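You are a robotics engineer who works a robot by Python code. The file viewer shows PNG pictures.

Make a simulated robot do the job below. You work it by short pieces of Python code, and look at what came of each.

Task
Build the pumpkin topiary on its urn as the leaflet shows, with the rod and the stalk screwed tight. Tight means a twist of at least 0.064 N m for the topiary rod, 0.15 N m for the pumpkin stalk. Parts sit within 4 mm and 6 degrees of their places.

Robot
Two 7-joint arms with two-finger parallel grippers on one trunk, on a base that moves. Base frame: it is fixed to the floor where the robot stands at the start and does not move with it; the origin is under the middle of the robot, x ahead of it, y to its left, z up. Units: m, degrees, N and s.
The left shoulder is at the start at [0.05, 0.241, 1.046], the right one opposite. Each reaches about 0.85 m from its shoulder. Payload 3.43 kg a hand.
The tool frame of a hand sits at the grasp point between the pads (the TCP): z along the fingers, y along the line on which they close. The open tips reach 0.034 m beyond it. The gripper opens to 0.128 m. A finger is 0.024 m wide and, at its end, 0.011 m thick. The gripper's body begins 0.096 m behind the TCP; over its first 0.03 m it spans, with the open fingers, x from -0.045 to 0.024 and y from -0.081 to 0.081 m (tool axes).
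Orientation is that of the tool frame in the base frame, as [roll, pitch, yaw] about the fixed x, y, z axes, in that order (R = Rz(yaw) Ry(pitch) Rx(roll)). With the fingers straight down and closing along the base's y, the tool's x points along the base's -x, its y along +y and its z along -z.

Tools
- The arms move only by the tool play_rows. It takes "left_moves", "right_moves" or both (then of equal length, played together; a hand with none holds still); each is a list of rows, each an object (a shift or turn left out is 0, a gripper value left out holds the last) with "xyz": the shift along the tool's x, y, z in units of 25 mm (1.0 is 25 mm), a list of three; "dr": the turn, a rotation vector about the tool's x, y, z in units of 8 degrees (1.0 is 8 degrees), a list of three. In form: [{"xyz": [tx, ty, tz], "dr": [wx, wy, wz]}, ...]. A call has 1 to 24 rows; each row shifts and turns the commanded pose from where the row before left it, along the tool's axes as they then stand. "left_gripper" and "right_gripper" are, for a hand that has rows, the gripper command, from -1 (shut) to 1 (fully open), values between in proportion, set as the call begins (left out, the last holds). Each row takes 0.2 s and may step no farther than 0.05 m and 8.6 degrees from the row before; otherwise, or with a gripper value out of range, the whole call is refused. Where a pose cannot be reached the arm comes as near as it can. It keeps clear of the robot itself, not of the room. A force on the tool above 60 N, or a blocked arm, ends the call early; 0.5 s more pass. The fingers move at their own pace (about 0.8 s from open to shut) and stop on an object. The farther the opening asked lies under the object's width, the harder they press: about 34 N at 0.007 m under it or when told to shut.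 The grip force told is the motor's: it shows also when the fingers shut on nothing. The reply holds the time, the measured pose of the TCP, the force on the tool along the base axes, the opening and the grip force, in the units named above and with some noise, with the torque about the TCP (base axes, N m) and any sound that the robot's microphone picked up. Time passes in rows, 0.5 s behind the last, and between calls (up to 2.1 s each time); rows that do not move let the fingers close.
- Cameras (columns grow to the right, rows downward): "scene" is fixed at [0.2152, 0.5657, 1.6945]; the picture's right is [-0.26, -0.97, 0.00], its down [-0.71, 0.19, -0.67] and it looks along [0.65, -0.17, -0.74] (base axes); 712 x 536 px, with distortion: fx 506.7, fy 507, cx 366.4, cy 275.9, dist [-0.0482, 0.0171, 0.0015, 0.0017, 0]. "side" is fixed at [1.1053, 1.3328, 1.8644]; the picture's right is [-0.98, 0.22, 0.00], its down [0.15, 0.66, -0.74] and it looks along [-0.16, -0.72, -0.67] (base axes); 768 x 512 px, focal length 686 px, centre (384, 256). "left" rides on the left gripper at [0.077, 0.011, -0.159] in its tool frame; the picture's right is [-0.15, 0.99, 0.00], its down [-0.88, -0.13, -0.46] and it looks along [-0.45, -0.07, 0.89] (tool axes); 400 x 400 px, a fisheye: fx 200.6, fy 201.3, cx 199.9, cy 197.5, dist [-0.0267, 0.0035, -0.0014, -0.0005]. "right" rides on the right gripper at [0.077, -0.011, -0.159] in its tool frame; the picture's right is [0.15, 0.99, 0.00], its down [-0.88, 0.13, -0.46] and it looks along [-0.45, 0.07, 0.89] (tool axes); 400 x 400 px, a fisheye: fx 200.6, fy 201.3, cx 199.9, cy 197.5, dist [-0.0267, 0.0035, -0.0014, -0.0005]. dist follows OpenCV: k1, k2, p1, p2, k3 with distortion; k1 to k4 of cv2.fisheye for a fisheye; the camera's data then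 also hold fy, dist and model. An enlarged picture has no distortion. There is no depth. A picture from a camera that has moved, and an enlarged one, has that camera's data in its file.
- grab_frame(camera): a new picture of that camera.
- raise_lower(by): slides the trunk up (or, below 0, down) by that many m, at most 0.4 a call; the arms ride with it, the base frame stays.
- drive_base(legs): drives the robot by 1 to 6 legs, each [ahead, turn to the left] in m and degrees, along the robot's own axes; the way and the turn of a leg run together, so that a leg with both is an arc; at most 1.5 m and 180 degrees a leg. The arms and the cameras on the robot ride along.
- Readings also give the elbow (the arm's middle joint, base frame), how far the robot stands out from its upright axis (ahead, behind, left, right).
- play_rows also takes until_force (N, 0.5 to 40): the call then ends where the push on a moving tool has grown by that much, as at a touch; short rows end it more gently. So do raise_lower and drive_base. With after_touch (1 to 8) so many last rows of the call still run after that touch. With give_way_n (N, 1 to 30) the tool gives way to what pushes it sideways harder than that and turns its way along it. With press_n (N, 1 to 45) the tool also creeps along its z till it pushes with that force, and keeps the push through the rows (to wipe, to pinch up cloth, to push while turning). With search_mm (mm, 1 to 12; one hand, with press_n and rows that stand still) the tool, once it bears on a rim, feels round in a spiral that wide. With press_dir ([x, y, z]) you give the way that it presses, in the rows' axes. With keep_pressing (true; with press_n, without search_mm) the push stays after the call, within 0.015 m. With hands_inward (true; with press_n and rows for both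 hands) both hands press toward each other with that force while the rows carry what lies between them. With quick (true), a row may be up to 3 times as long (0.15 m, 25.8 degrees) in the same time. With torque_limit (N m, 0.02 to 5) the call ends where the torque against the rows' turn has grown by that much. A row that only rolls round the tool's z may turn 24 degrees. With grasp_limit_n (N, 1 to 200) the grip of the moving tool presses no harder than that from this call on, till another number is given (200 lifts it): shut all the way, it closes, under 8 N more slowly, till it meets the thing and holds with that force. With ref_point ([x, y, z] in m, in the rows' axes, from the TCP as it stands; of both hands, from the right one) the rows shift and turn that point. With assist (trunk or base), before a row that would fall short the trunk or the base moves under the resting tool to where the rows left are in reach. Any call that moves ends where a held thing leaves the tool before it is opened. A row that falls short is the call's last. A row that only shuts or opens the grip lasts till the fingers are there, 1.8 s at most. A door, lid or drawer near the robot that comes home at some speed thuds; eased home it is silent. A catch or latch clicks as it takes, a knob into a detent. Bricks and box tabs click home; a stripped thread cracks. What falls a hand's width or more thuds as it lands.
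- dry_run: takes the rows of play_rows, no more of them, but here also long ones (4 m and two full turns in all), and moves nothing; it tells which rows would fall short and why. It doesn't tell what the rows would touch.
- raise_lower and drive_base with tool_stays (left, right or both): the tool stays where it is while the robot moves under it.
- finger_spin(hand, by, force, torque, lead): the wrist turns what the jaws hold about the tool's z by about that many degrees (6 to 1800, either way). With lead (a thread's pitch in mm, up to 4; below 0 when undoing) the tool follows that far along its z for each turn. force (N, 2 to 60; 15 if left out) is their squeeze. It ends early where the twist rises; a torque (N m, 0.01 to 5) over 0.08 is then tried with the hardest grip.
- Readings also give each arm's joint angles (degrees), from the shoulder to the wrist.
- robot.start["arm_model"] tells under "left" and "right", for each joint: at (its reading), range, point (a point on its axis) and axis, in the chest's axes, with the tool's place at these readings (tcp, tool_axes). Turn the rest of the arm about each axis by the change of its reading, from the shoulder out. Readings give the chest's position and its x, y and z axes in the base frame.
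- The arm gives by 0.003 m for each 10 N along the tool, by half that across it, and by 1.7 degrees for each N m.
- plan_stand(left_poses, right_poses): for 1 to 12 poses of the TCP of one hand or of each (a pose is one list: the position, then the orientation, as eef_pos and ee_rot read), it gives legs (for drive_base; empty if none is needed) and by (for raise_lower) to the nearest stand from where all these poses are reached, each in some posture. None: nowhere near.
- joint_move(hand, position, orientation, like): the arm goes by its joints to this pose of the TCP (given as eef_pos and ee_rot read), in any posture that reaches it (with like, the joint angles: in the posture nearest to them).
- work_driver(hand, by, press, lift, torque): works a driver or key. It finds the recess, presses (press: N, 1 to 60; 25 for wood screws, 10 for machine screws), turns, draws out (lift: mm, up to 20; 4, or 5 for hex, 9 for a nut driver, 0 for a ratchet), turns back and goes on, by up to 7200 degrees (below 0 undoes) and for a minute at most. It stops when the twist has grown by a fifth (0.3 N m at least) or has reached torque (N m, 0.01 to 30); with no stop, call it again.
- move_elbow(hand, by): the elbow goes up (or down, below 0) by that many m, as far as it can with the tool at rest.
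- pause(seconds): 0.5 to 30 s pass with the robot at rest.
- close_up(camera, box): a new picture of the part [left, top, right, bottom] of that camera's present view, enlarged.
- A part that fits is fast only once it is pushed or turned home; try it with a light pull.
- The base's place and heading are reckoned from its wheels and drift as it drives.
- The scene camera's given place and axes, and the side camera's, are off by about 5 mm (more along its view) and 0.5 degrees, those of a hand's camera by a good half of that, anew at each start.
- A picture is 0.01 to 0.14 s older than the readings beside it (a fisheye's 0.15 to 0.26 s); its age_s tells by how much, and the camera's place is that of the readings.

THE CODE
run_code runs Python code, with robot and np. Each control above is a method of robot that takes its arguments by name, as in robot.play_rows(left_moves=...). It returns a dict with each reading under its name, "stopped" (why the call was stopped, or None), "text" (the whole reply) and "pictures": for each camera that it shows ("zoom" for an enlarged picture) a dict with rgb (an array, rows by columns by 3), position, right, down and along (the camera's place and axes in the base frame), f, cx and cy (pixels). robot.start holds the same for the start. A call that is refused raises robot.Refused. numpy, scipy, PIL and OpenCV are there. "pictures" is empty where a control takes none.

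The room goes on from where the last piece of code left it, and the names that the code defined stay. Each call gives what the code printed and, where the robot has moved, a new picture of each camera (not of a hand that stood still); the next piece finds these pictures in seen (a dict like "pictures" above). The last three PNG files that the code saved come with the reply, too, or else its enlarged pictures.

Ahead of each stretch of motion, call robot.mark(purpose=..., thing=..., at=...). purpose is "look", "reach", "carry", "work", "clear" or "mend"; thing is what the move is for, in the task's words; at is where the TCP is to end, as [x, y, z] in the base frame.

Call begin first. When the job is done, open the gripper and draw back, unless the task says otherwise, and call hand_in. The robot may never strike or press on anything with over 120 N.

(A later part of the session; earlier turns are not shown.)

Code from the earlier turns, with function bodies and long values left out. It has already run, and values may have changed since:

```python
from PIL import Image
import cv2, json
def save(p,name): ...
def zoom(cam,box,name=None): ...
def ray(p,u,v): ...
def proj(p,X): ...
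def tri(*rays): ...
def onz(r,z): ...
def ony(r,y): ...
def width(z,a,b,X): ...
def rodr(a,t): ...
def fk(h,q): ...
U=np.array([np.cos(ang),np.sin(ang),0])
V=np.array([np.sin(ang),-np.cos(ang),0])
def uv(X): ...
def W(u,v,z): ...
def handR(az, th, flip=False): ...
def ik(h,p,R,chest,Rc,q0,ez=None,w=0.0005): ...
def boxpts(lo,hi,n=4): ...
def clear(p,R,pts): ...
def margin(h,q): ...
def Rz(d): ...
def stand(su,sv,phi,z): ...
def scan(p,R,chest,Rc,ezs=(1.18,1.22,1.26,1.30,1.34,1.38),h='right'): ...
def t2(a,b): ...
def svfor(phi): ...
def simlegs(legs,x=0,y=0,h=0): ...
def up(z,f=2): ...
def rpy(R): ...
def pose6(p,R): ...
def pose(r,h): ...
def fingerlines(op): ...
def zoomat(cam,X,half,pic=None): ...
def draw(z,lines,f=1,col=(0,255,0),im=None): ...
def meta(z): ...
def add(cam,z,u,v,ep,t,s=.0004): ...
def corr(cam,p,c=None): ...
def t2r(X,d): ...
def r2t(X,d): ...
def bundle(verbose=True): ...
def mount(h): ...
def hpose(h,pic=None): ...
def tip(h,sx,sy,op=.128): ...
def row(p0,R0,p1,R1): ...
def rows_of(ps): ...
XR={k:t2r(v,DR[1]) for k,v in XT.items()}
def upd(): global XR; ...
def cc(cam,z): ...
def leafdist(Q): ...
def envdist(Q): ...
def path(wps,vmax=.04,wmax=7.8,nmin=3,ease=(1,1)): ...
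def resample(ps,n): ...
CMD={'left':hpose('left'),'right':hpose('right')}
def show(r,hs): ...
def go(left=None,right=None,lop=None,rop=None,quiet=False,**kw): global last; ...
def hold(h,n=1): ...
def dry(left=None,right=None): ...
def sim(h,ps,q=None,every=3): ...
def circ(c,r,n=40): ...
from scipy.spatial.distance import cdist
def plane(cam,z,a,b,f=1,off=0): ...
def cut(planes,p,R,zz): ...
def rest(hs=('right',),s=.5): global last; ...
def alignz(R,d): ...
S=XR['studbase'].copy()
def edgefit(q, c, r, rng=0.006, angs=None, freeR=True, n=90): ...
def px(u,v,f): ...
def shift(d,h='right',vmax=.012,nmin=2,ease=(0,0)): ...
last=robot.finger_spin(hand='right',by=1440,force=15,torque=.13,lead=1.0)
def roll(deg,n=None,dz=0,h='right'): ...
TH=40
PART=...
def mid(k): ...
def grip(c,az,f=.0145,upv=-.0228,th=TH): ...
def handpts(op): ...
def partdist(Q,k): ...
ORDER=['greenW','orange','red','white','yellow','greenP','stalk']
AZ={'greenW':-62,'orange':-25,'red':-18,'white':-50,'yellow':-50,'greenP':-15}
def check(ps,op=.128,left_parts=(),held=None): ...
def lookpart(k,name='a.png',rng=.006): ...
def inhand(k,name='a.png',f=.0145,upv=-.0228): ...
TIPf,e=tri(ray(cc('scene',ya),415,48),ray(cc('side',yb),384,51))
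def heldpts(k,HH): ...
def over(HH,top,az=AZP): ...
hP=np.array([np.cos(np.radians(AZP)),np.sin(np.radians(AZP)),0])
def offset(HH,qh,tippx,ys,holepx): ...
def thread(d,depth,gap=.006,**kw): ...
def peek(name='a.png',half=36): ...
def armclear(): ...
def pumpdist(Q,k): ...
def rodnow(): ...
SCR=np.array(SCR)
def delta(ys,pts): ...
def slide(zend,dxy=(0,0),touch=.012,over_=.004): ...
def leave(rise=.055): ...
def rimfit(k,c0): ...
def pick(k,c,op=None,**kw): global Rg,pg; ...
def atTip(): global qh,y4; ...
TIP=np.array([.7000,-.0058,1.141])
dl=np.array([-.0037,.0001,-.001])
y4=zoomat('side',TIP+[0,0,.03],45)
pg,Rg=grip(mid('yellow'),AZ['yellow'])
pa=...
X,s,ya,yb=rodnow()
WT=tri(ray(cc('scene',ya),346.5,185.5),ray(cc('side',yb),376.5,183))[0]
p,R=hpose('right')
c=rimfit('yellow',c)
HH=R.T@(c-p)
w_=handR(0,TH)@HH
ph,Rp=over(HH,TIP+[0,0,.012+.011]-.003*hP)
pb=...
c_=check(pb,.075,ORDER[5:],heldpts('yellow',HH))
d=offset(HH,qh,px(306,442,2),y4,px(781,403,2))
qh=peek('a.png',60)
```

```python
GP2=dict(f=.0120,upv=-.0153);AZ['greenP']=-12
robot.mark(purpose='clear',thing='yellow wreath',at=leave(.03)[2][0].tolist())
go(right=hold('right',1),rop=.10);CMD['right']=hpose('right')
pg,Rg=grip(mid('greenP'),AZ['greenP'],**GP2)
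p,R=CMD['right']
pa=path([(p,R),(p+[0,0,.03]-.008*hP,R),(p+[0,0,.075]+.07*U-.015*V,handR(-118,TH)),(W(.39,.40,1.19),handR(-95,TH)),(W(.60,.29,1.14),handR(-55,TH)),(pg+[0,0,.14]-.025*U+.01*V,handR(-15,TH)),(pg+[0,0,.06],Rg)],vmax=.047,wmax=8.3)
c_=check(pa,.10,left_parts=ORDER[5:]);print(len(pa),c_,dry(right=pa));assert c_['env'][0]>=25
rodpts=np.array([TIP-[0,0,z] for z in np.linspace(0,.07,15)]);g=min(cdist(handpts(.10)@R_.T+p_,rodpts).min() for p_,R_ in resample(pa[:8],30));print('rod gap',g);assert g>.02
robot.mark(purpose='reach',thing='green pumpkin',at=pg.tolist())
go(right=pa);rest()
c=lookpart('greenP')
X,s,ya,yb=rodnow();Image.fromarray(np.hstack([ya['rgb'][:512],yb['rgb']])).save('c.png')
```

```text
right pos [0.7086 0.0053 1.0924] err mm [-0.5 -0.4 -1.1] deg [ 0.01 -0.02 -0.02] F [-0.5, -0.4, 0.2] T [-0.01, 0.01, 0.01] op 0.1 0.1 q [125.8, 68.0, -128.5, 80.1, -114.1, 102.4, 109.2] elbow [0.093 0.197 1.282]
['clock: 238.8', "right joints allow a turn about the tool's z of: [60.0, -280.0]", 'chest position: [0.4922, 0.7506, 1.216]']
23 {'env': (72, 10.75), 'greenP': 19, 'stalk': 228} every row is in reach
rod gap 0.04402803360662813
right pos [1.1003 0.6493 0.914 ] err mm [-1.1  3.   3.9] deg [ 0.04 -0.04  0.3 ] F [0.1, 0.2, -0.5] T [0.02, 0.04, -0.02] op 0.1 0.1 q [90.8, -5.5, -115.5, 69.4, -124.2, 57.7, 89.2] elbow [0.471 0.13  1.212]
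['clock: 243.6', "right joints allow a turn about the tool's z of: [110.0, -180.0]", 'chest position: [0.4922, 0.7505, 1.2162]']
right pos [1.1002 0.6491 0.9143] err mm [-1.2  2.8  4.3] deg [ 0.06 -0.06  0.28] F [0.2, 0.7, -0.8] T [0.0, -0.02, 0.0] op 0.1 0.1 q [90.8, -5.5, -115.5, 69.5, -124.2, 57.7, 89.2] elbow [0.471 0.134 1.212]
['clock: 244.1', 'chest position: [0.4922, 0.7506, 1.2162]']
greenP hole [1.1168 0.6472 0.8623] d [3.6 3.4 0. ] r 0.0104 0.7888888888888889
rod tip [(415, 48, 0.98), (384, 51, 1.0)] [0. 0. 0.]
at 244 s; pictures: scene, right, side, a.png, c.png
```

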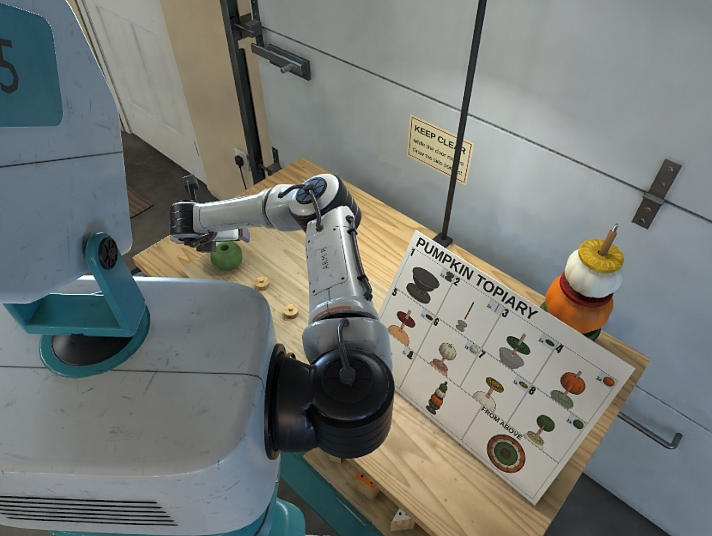

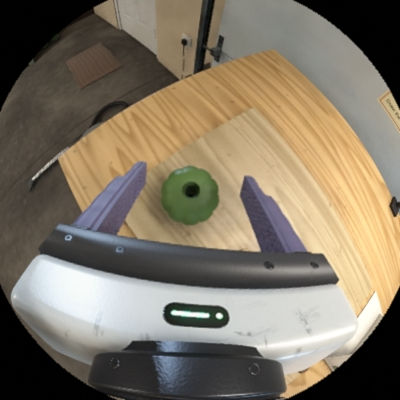

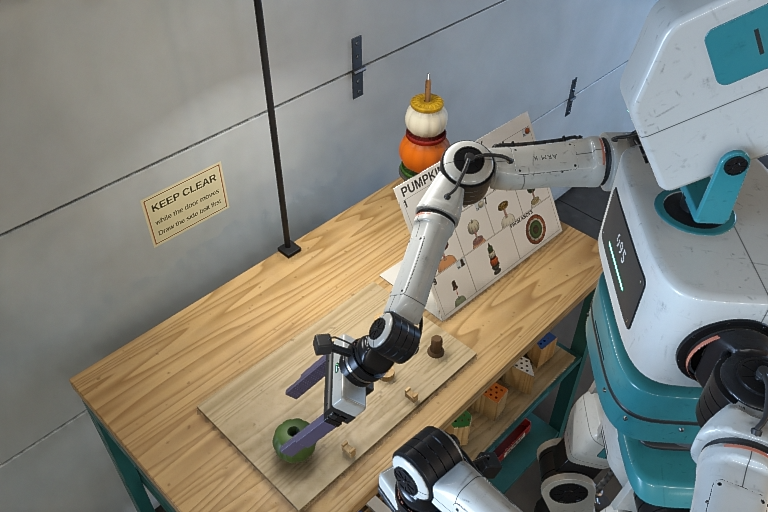

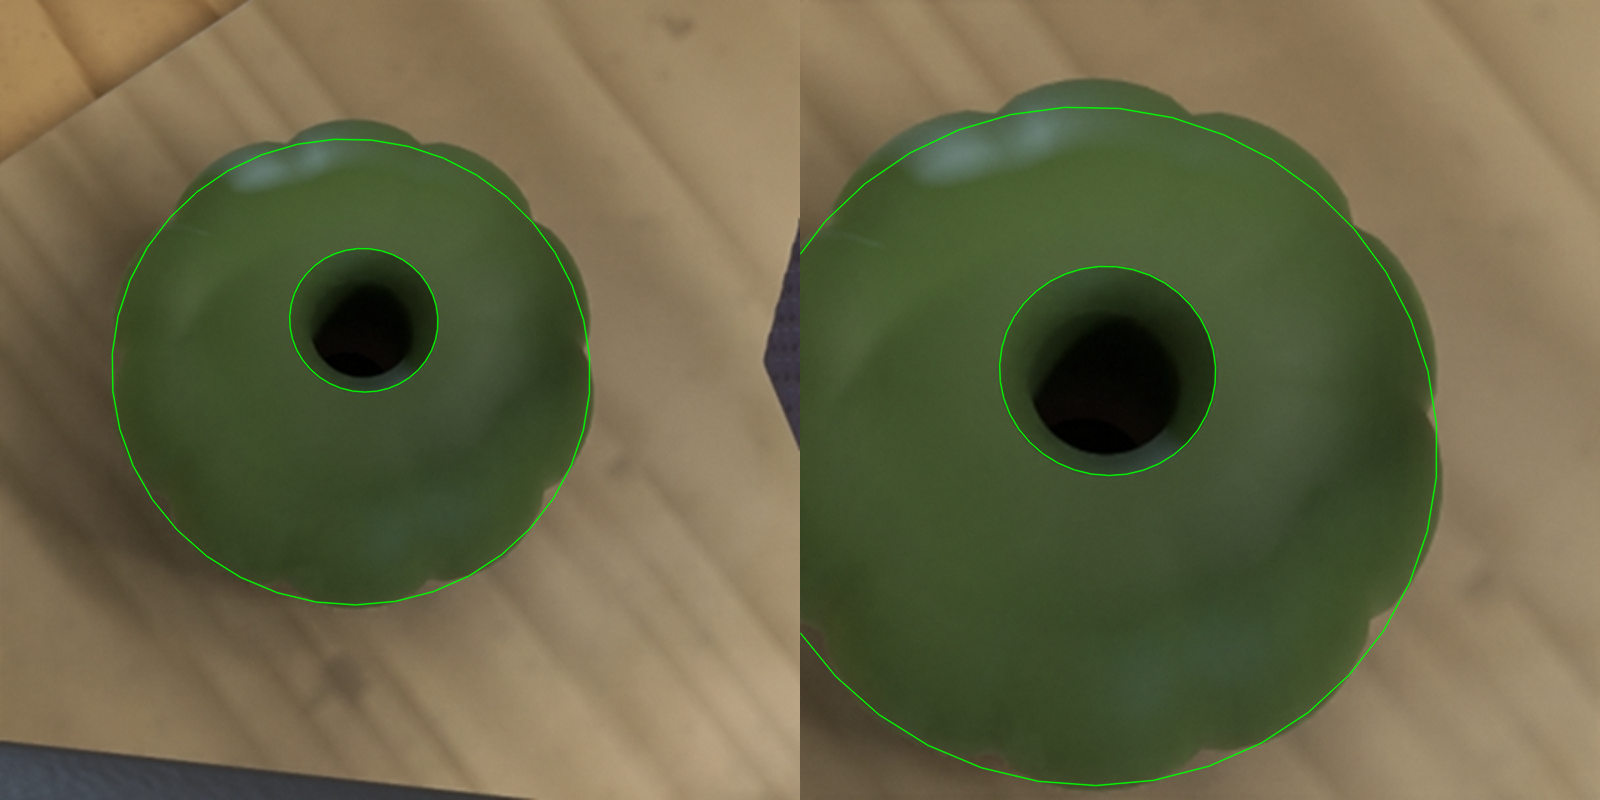

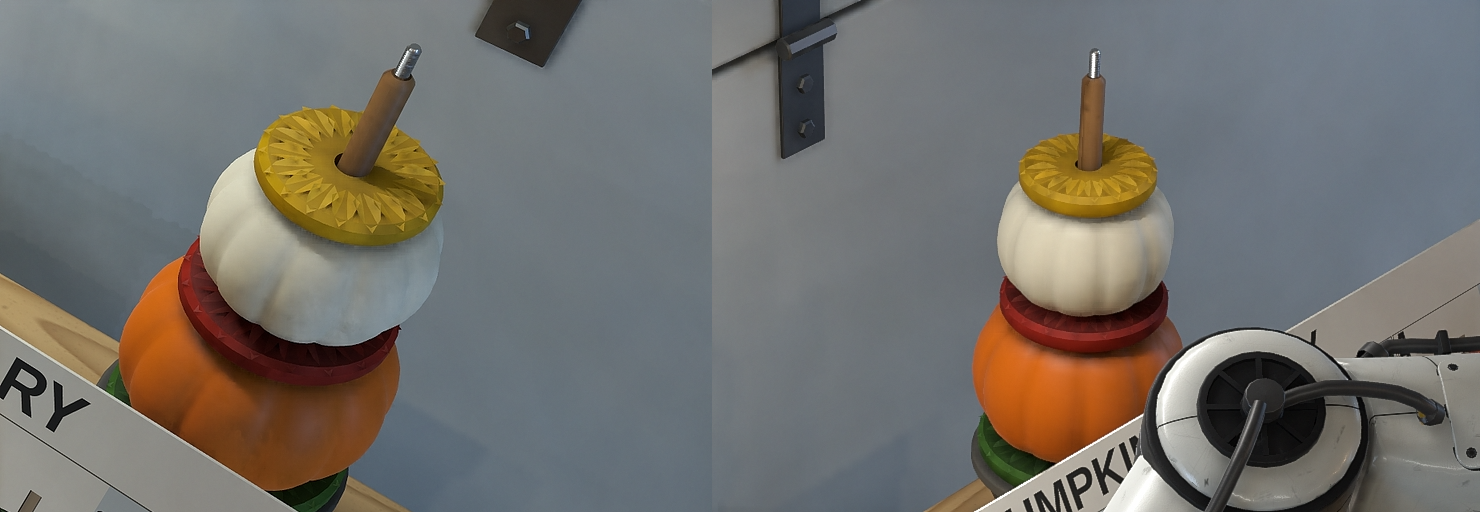

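```python
pick('greenP',c,**GP2)
go(right=hold('right',1),rop=0,grasp_limit_n=22);assert abs(last['right_opening']-.073)<.004
p,R=hpose('right');upv=XR['greenP'][2]-PART['greenP']['half']-p[2]
HH,qh,c2=inhand('greenP','c.png',f=GP2['f'],upv=upv);w_=handR(0,TH)@HH;assert abs(w_[0]-GP2['f'])<.005 and abs(w_[1])<.002
CMD['right']=(p,R)
ph,Rp=over(HH,TIP+[.001,0,.055+.014])
pb=path([CMD['right'],(p+[0,0,.07]-.005*U,Rg),(W(.69,.25,1.08),handR(-42,TH)),(W(.52,.34,1.185),handR(-72,TH)),(W(.36,.41,1.22),handR(-98,TH)),(ph-.04*hP+[0,0,.016],handR(-118,TH)),(ph,Rp)],vmax=.047,wmax=8.3)
c_=check(pb,.075,ORDER[6:],heldpts('greenP',HH));print(len(pb),c_,dry(right=pb));assert c_['env'][0]>=25
robot.mark(purpose='carry',thing='green pumpkin',at=over(HH,np.r_[TIP[:2],1.127])[0].tolist())
go(right=pb);rest()
HH2,qh,c=inhand('greenP',f=GP2['f'],upv=upv);p,R=hpose('right');c=p+R@HH;print(HH2-HH,TIP-c)
y4=zoomat('side',TIP+[0,0,.03],45)
Image.fromarray(draw(cc('side',y4),[circ(c+dl-[0,0,.0275],.0374),np.array([TIPf+[0,0,.1],TIPf-[0,0,.1]])]+[circ(p+R@s_+dl,.001) for s_ in SCR],2)).save('b.png')
```

```text
right pos [1.1061 0.6495 0.8472] err mm [ 1.1 -0.2 -2.8] deg [ 0.1  -0.11 -0.1 ] F [-0.4, -0.2, -0.7] T [0.0, 0.0, 0.0] op 0.1 0.0 q [82.9, -9.7, -120.1, 59.4, -127.9, 52.1, 90.8] elbow [0.485 0.11  1.169]
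['clock: 245.5', "right joints allow a turn about the tool's z of: [100.0, -120.0]", 'chest position: [0.4922, 0.7506, 1.2163]']
right pos [1.1062 0.6493 0.8471] err mm [ 1.2 -0.4 -2.9] deg [ 0.09 -0.1  -0.12] F [0.0, 0.0, 0.3] T [-0.01, 0.02, 0.0] op 0.0731 19.8 q [82.8, -9.6, -120.1, 59.4, -127.9, 52.1, 90.8] elbow [0.485 0.11  1.169]
['clock: 247.3', "right joints allow a turn about the tool's z of: [100.0, -120.0]", 'chest position: [0.4922, 0.7506, 1.2162]']
greenP hole in hand f,y 10.9 -0.2 r 0.0096 0.6777777777777778 world [1.1169 0.6471 0.8623]
24 {'env': (93, 13.25), 'stalk': 200} every row is in reach
right pos [0.7022 0.0033 1.1976] err mm [-4.4 -0.2  2.7] deg [ 0.05  0.26 -0.04] F [-0.6, 0.2, -0.1] T [-0.01, 0.03, 0.05] op 0.0731 19.6 q [137.2, 62.9, -129.3, 72.7, -112.7, 110.1, 98.3] elbow [0.105 0.187 1.32 ]
['clock: 252.4', "right joints allow a turn about the tool's z of: [70.0, -270.0]", 'chest position: [0.4923, 0.7506, 1.2155]']
right pos [0.7023 0.0035 1.1979] err mm [-4.4 -0.   3. ] deg [ 0.05  0.22 -0.01] F [0.1, 0.2, -0.4] T [0.0, -0.02, 0.04] op 0.0731 19.5 q [137.3, 62.9, -129.2, 72.7, -112.7, 110.1, 98.4] elbow [0.105 0.187 1.32 ]
['clock: 252.9', 'chest position: [0.4922, 0.7505, 1.2155]']
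greenP hole in hand f,y 9.9 -0.2 r 0.0103 0.7666666666666667 world [ 0.6972 -0.005   1.213 ]
[-0.0007 -0.     -0.0006] [ 0.0033  0.     -0.072 ]
at 253 s; pictures: scene, right, side, c.png, a.png, b.png
```

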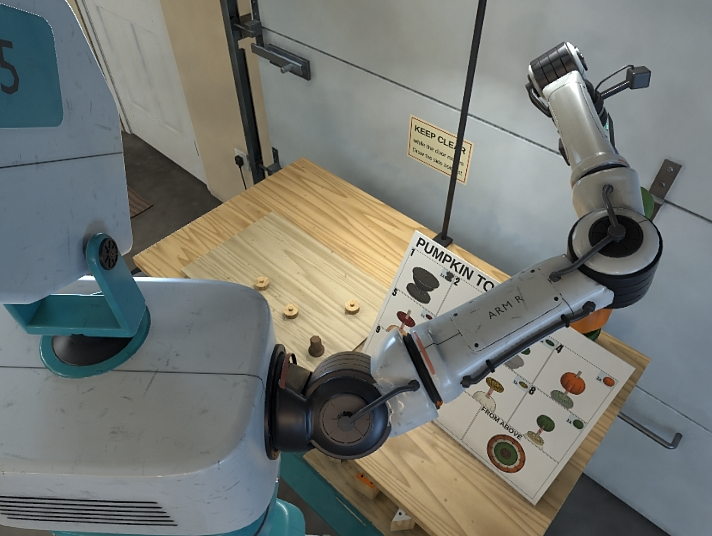

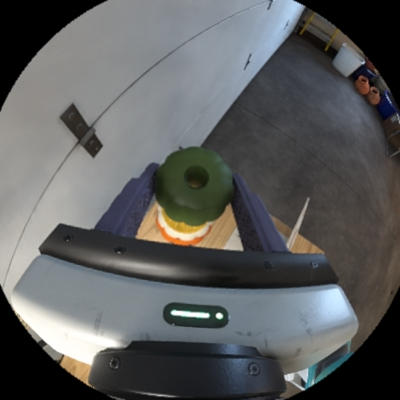

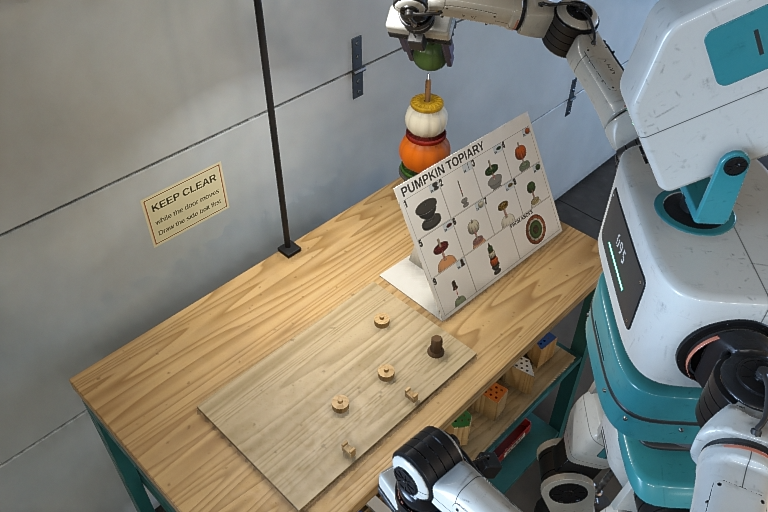

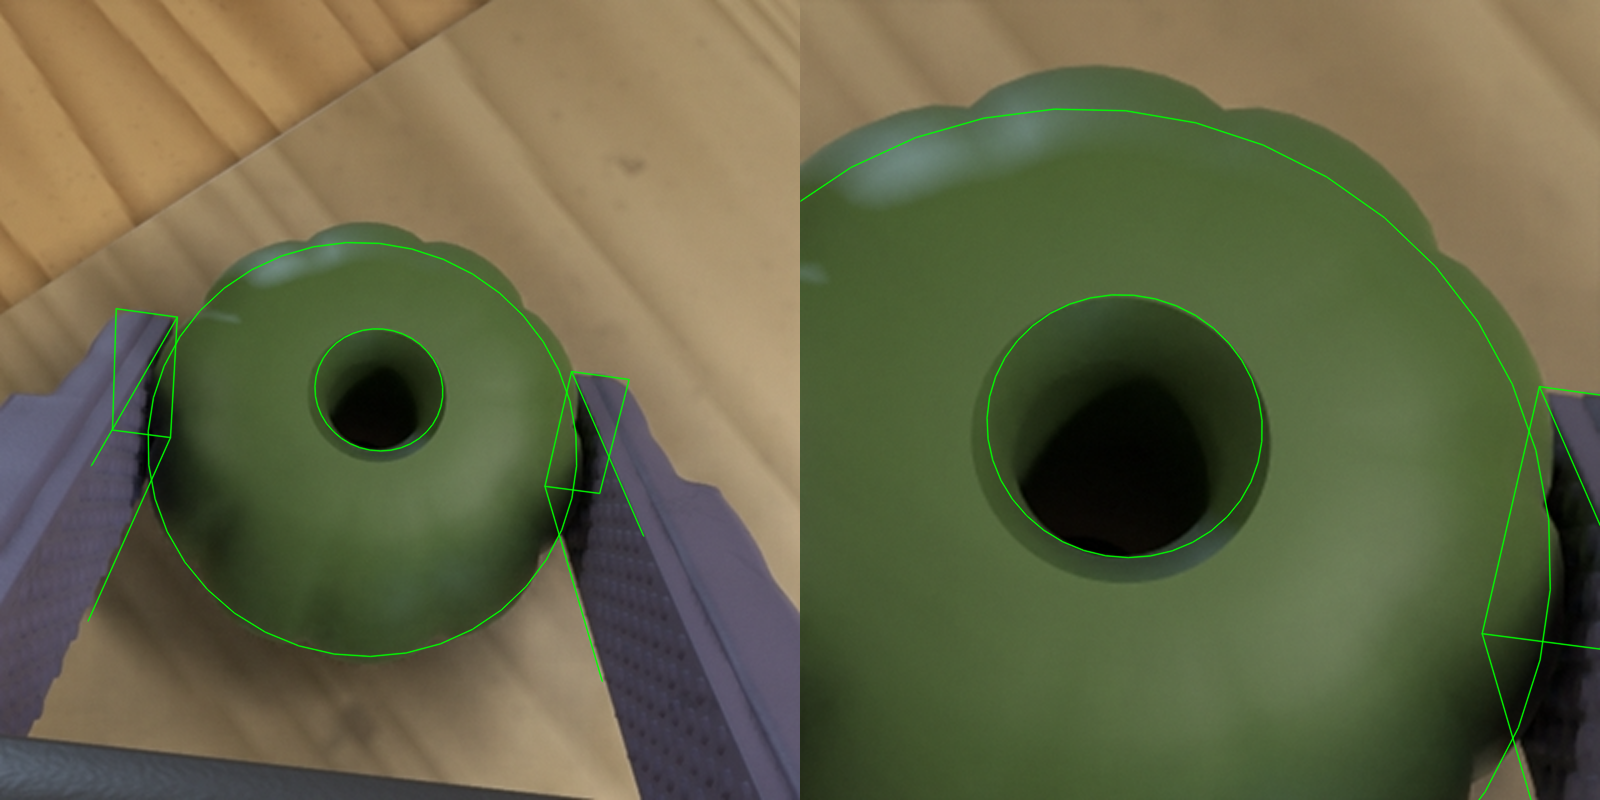

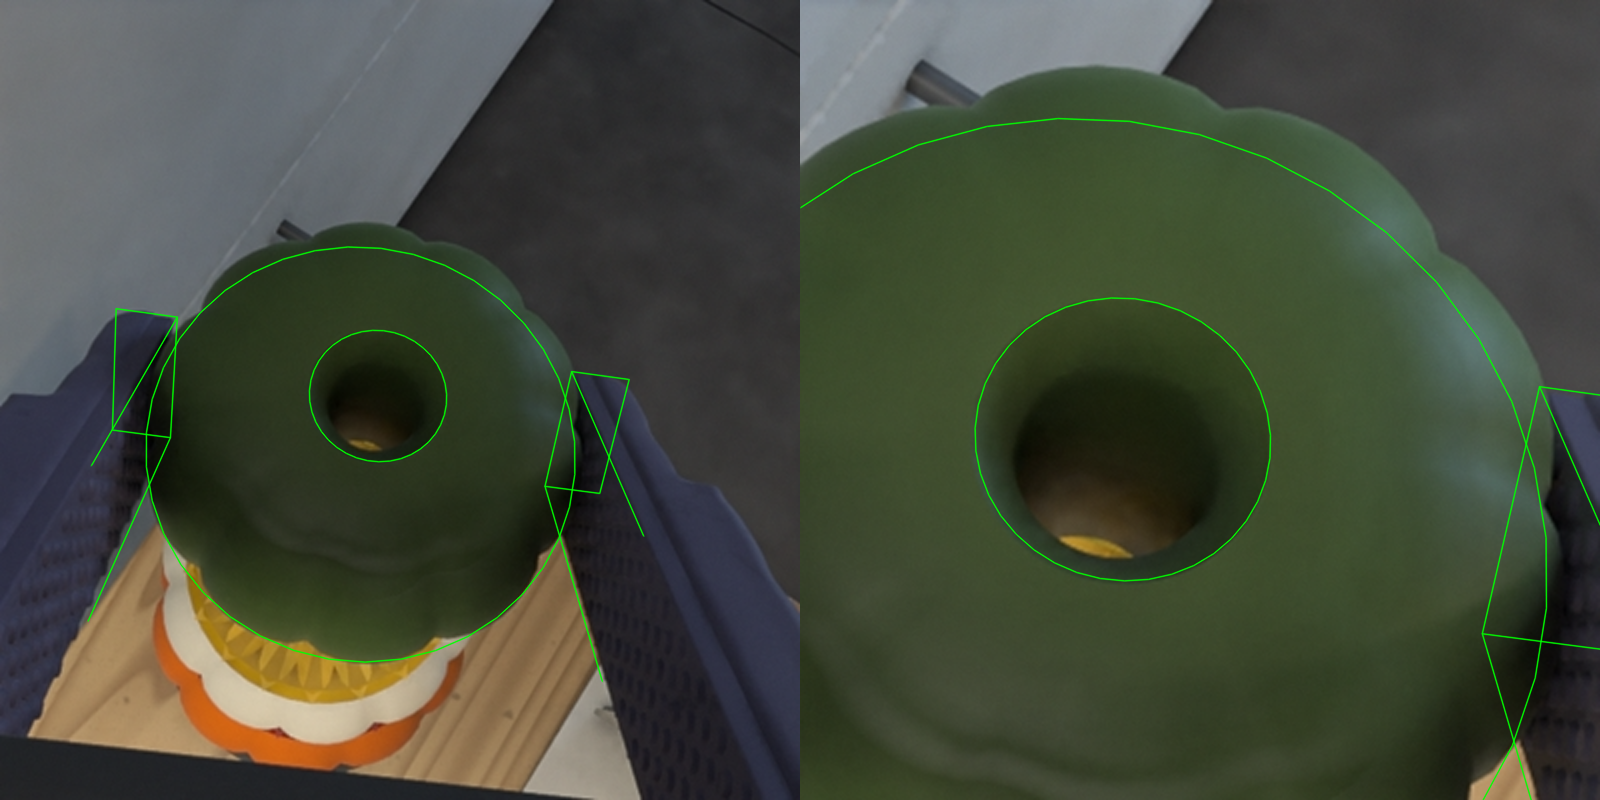

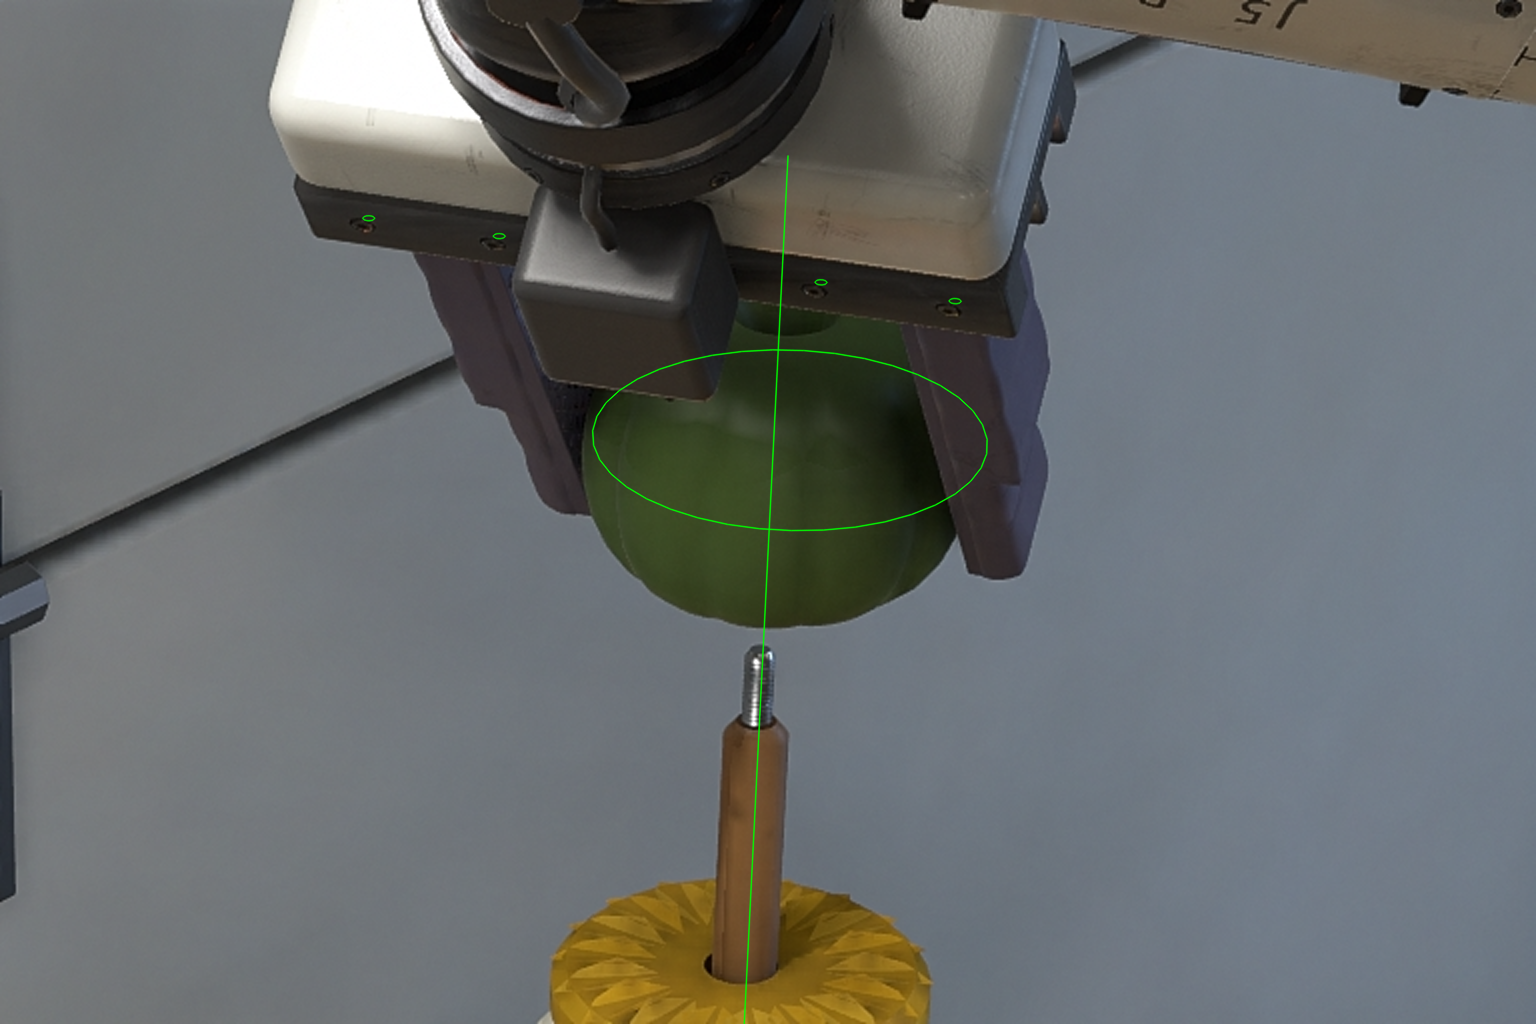

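```python
HH=HH2
p,R=CMD['right'];dd=np.array([.0020,-.0007,0])
ps=[(p,R),(p+dd*.6-[0,0,.002],R),(p+dd-[0,0,.006],R)]+[(p+dd-[0,0,z],R) for z in list(np.arange(.011,.078,.005))+[.079,.082,.085,.088,.091]]
go(right=ps,until_force=5)
qh=peek('a.png',55)
```

```text
right pos [0.7061 0.0023 1.1152] err mm [-2.5 -0.5 11.3] deg [-0.21  0.    0.01] F [0.5, 0.0, 0.5] T [0.04, -0.01, 0.0] op 0.0731 19.6 q [129.0, 67.4, -129.4, 78.9, -113.9, 103.8, 106.7] elbow [0.095 0.191 1.289]
['clock: 257.6', "right joints allow a turn about the tool's z of: [60.0, -280.0]", 'chest position: [0.4922, 0.7507, 1.2155]', "stopped in row 21 (right hand): the force on the tool changed by as much as was asked; the commanded pose now lies on the row's line, as far along as the tool got"]
at 258 s; pictures: scene, right, side, a.png
```

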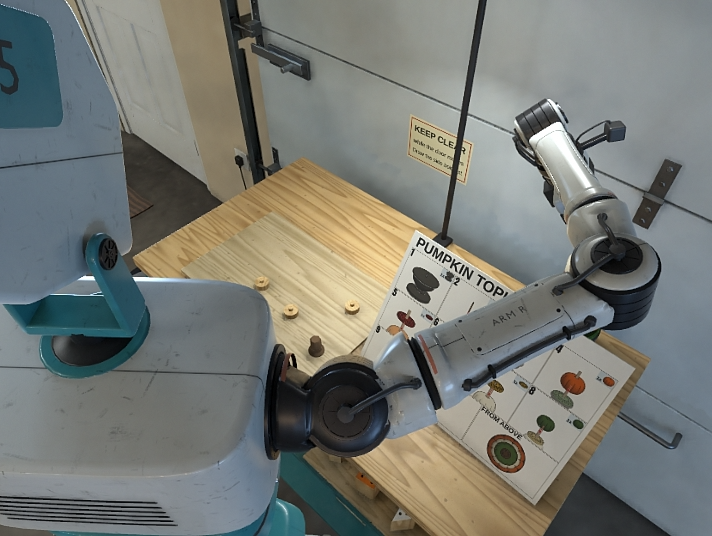

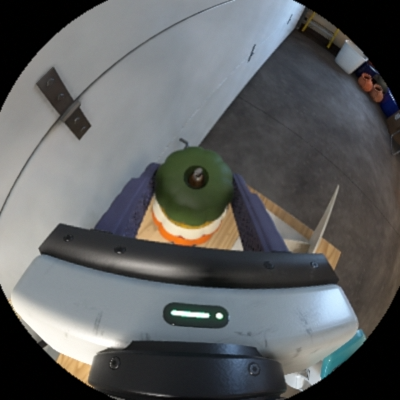

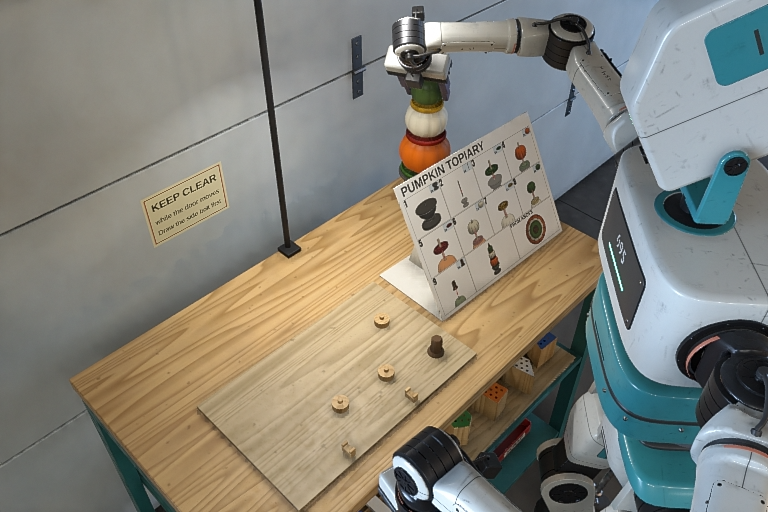

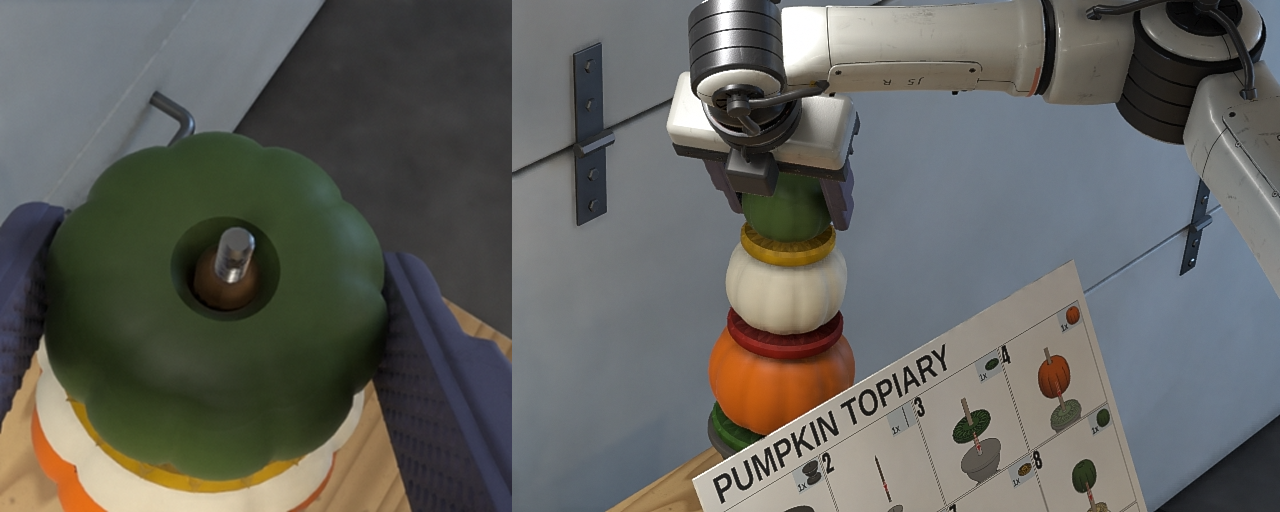

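```python
def topview(q,c,half=.025,n=500):
    g=np.linspace(-half,half,n);X,Y=np.meshgrid(g,-g);Pp=np.stack([X+c[0],Y+c[1],0*X+c[2]],-1).reshape(-1,3);u=proj(q,Pp).reshape(n,n,2).astype(np.float32)
    return cv2.remap(q['rgb'],u[...,0],u[...,1],cv2.INTER_CUBIC)
st=XR['stalk'];qa=cc('scene',zoomat('scene',st-[0,0,.02],18));qb=cc('side',zoomat('side',st-[0,0,.02],18))
g=lambda im:(255*(im/255.)**.6).astype(np.uint8)
Image.fromarray(g(np.hstack([topview(qa,st),topview(qb,st)]))).save('a.png')
Ls=[circ(st,.0105),circ(np.r_[st[:2],.8065],.0167),circ(np.r_[st[:2],.820],.012)]
Image.fromarray(g(np.hstack([draw(qa,Ls)[:512],draw(qb,Ls)]))).save('b.png')
```

```text
at 258 s; pictures: a.png, b.png
```

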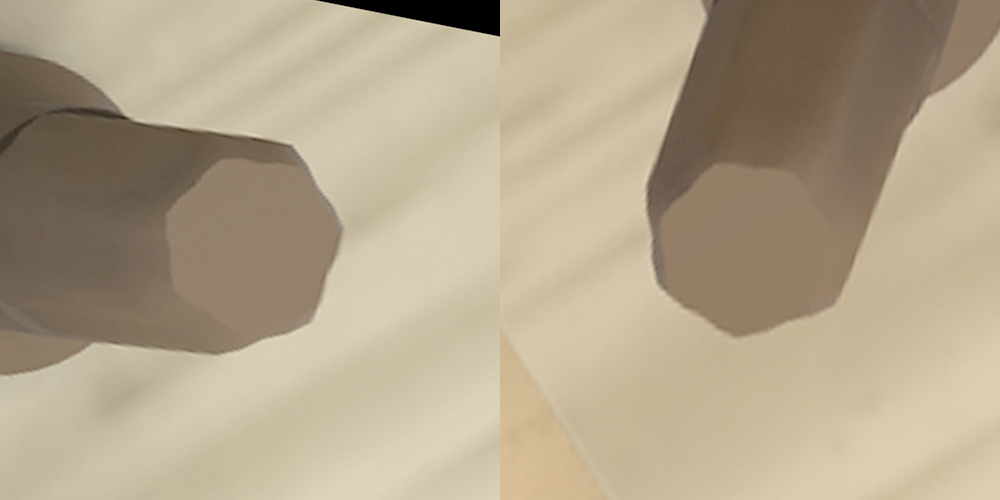

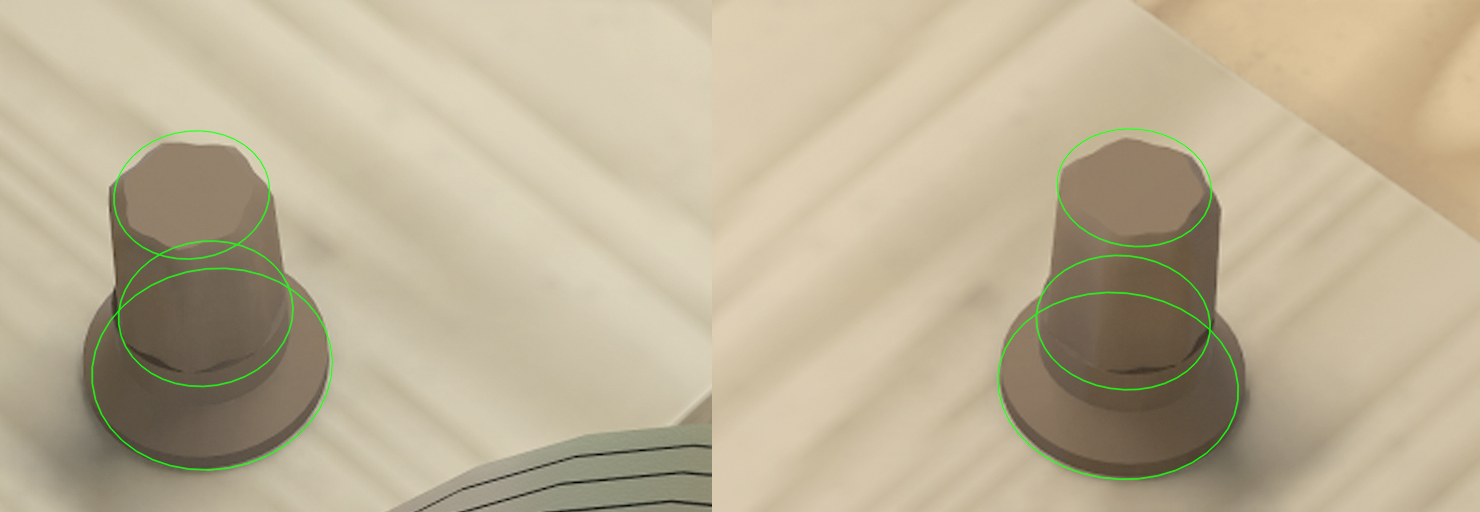

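```python
a=robot.grab_frame(camera='scene')['pictures']['scene'];b=robot.grab_frame(camera='side')['pictures']['side'];c=robot.grab_frame(camera='right')['pictures']['right']
from PIL import Image
Image.fromarray(a['rgb']).save('/tmp/a.png');Image.fromarray(b['rgb']).save('/tmp/b.png');Image.fromarray(c['rgb']).resize((800,800),Image.LANCZOS).save('/tmp/c.png')
print(XR['stalk'],S,TIP,TIPf,U,V,hP)
```

```text
[0.8137 0.492  0.8483] [ 0.6955 -0.0048  0.8847] [ 0.7    -0.0058  1.141 ] [ 0.6962 -0.0057  1.1407] [0.8377 0.5461 0.    ] [ 0.5461 -0.8377  0.    ] [-0.5299 -0.848   0.    ]
at 258 s; pictures: a.png, b.png, c.png
```

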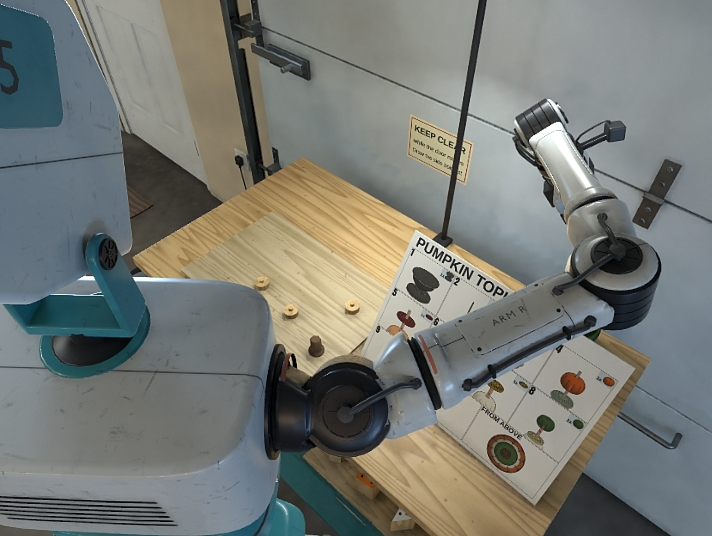

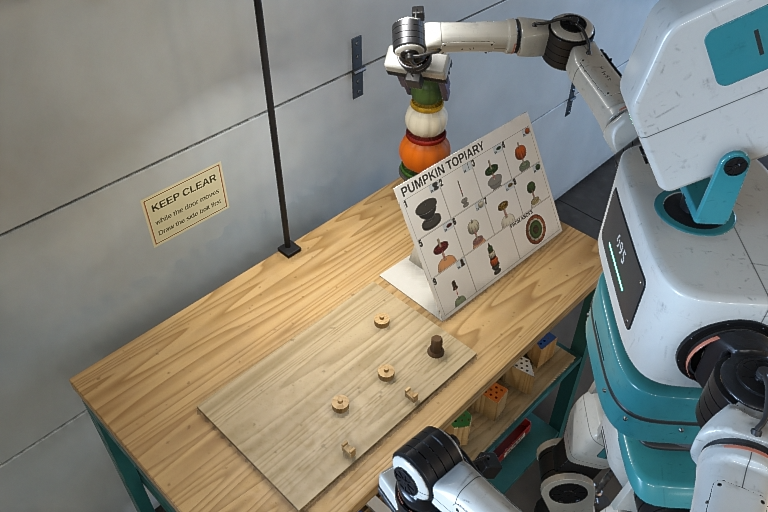

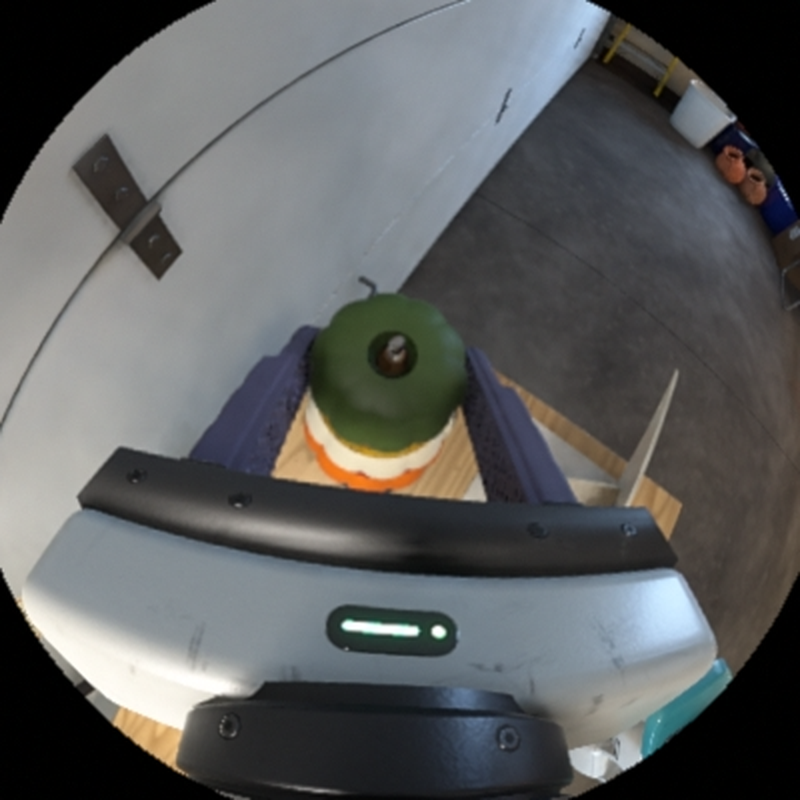

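```python
z1=zoomat('right',TIP,30,c);q1=cc('right',z1)
z2=zoom('side',[425,235,525,320]);z3=zoomat('side',XR['stalk']-[0,0,.02],25)
Image.fromarray(up(z1,2)).save('a.png');Image.fromarray(z2['rgb']).save('b.png');Image.fromarray(z3['rgb']).save('c.png')
CMD['right']=hpose('right');print(CMD['right'][0])
st=XR['stalk']+[.002,0,0]
wp=leave(.045)+[(W(.52,.31,1.15),handR(-68,24)),(W(.545,.19,1.04),handR(-40,8)),(np.r_[st[:2],.935],handR(-28,0))]
ps=path(wp);print(len(ps),check(ps,.10),dry(right=ps));sim('right',ps)
```

```text
[0.7061 0.0023 1.1152]
23 {'env': (49, 14.5)} every row is in reach
0 [ 129.   67. -129.   79. -114.  104.  107.] 0.0 [0.09 0.19 1.29] [102. 166. 177. 191.]
3 [ 132.   61. -127.   74. -111.  109.  103.] 0.0 [0.12 0.2  1.32] [130. 187. 185. 216.]
6 [ 129.   50. -122.   76. -105.  109.  107.] 0.0 [0.17 0.2  1.34] [120. 156. 158. 232.]
9 [ 128.   43. -117.   87. -100.  108.  109.] 0.0 [0.21 0.2  1.35] [104. 195. 224. 243.]
12 [ 124.   39. -110.   92.  -91.  100.  104.] 0.0 [0.23 0.21 1.35] [ 64. 214. 254. 241.]
15 [ 119.   39. -105.  101.  -85.   92.   97.] 0.0 [0.24 0.21 1.33] [ 41. 202. 233. 221.]
18 [ 110.   40. -105.  111.  -84.   83.   90.] 0.0 [0.24 0.23 1.29] [ 57. 169. 192. 181.]
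21 [ 101.   41. -110.  118.  -89.   75.   87.] 0.0 [0.25 0.23 1.26] [ 45. 149. 147. 142.]
22 [ 100.   41. -110.  118.  -90.   74.   87.] 0.0 [0.25 0.23 1.25] [ 44. 147. 144. 139.]
at 258 s; pictures: scene, side, a.png, b.png, c.png
```

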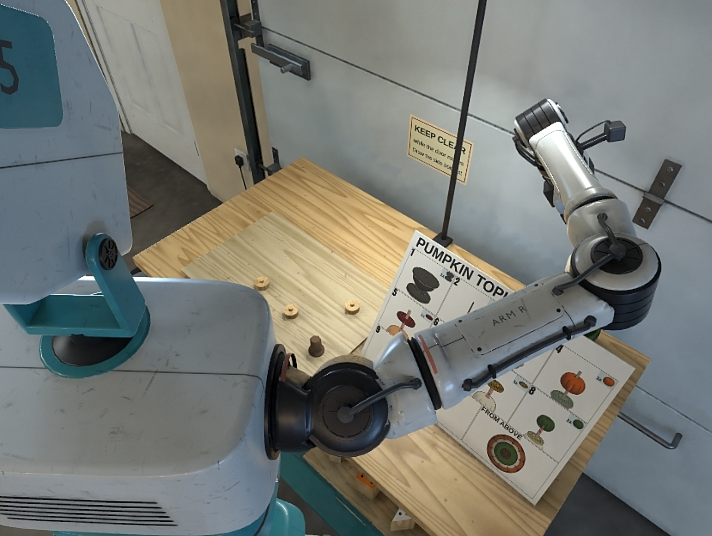

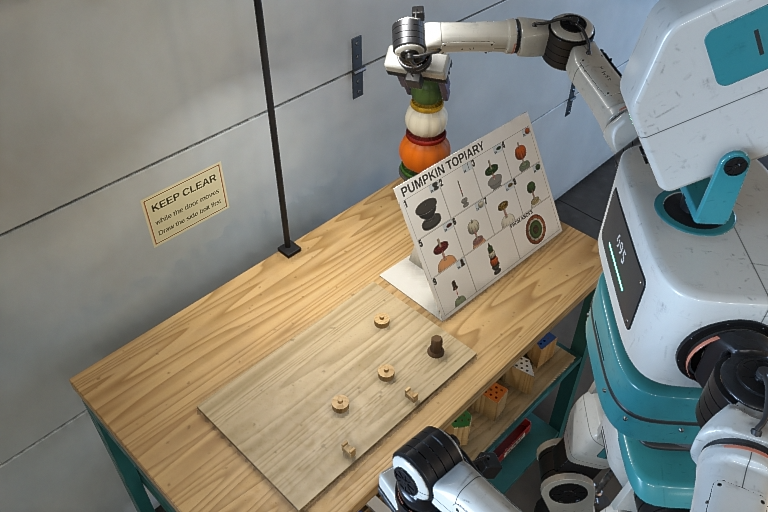

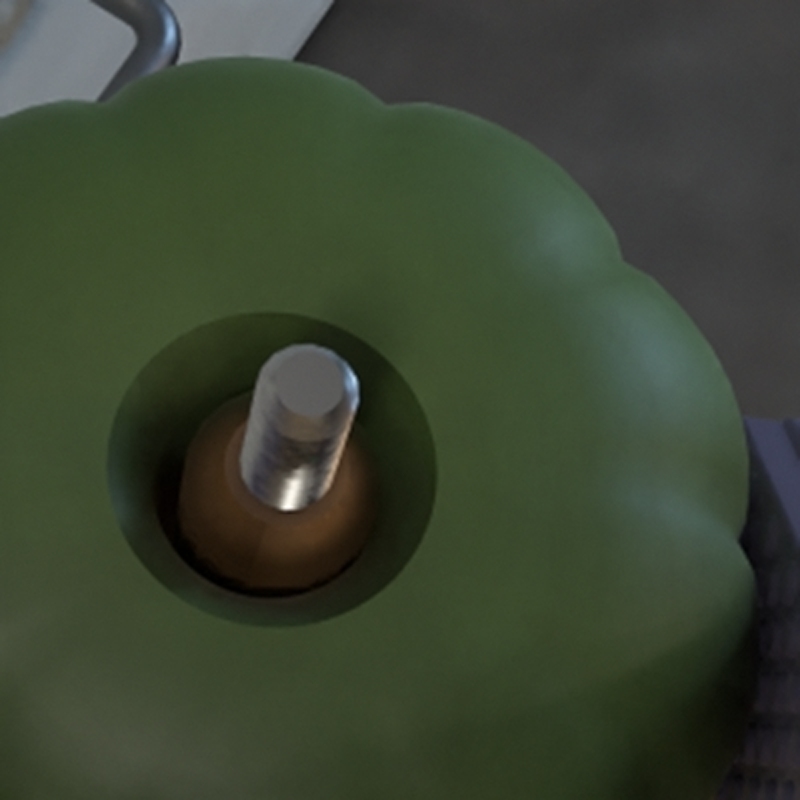

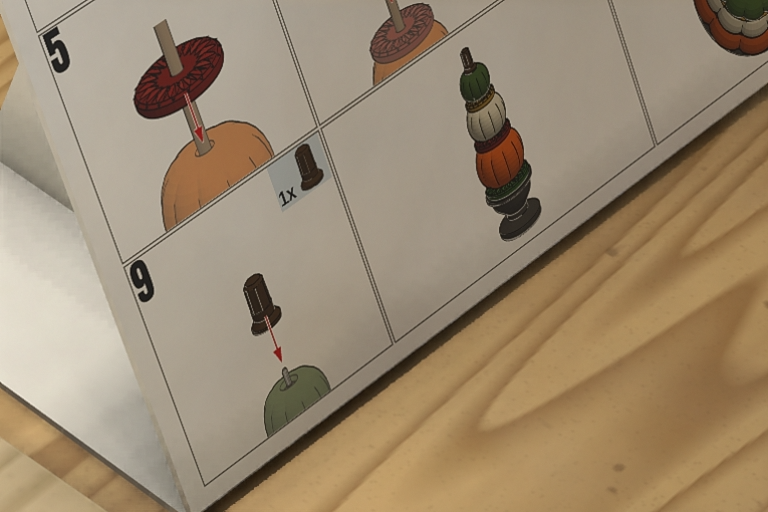

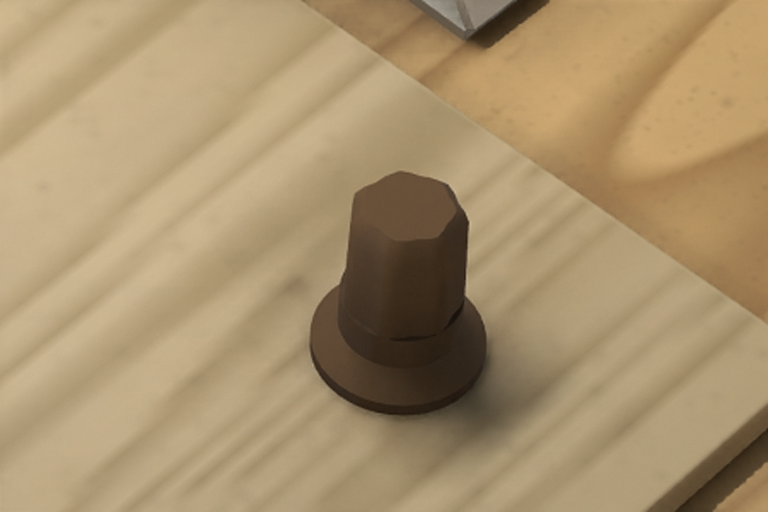

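```python
QG=q1;PG=CMD['right']
robot.mark(purpose='clear',thing='green pumpkin',at=[float(x) for x in CMD['right'][0]])
go(right=hold('right',1),rop=.10,quiet=True)
assert last['right_opening']>.092,last['right_opening']
robot.mark(purpose='reach',thing='pumpkin stalk',at=[float(st[0]),float(st[1]),.855])
wp=leave(.045)+[(W(.52,.31,1.15),handR(-68,24)),(W(.545,.19,1.04),handR(-40,8)),(np.r_[st[:2],.912],handR(-28,0))]
ps=path(wp);print(len(ps),check(ps,.10))
go(right=ps);rest()
pic=robot.grab_frame(camera='right')['pictures']['right']
z=zoomat('right',st-[0,0,.02],36,pic);q=cc('right',z)
im=draw(q,[circ(st,.0112),circ(st-[0,0,.04],.017)],2)
Image.fromarray(im).save('a.png')
```

```text
24 {'env': (47, 23.0)}
right pos [0.8184 0.4938 0.9093] err mm [ 2.6  1.8 -2.7] deg [-0.34 -0.34 -0.05] F [-0.2, 0.3, 0.1] T [0.01, 0.02, -0.01] op 0.0999 0.1 q [96.7, 39.7, -111.1, 117.1, -93.4, 72.8, 88.1] elbow [0.256 0.235 1.236]
['clock: 263.2', "right joints allow a turn about the tool's z of: [80.0, -260.0]", 'chest position: [0.4922, 0.7505, 1.2157]']
right pos [0.8184 0.4938 0.9097] err mm [ 2.7  1.8 -2.3] deg [-0.3  -0.4  -0.09] F [0.5, 0.5, 0.1] T [0.01, 0.0, -0.02] op 0.0999 0.0 q [96.7, 39.8, -111.1, 117.1, -93.4, 72.8, 88.1] elbow [0.256 0.236 1.236]
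['clock: 263.7', 'chest position: [0.4922, 0.7506, 1.2157]']
at 264 s; pictures: scene, right, side, a.png
```

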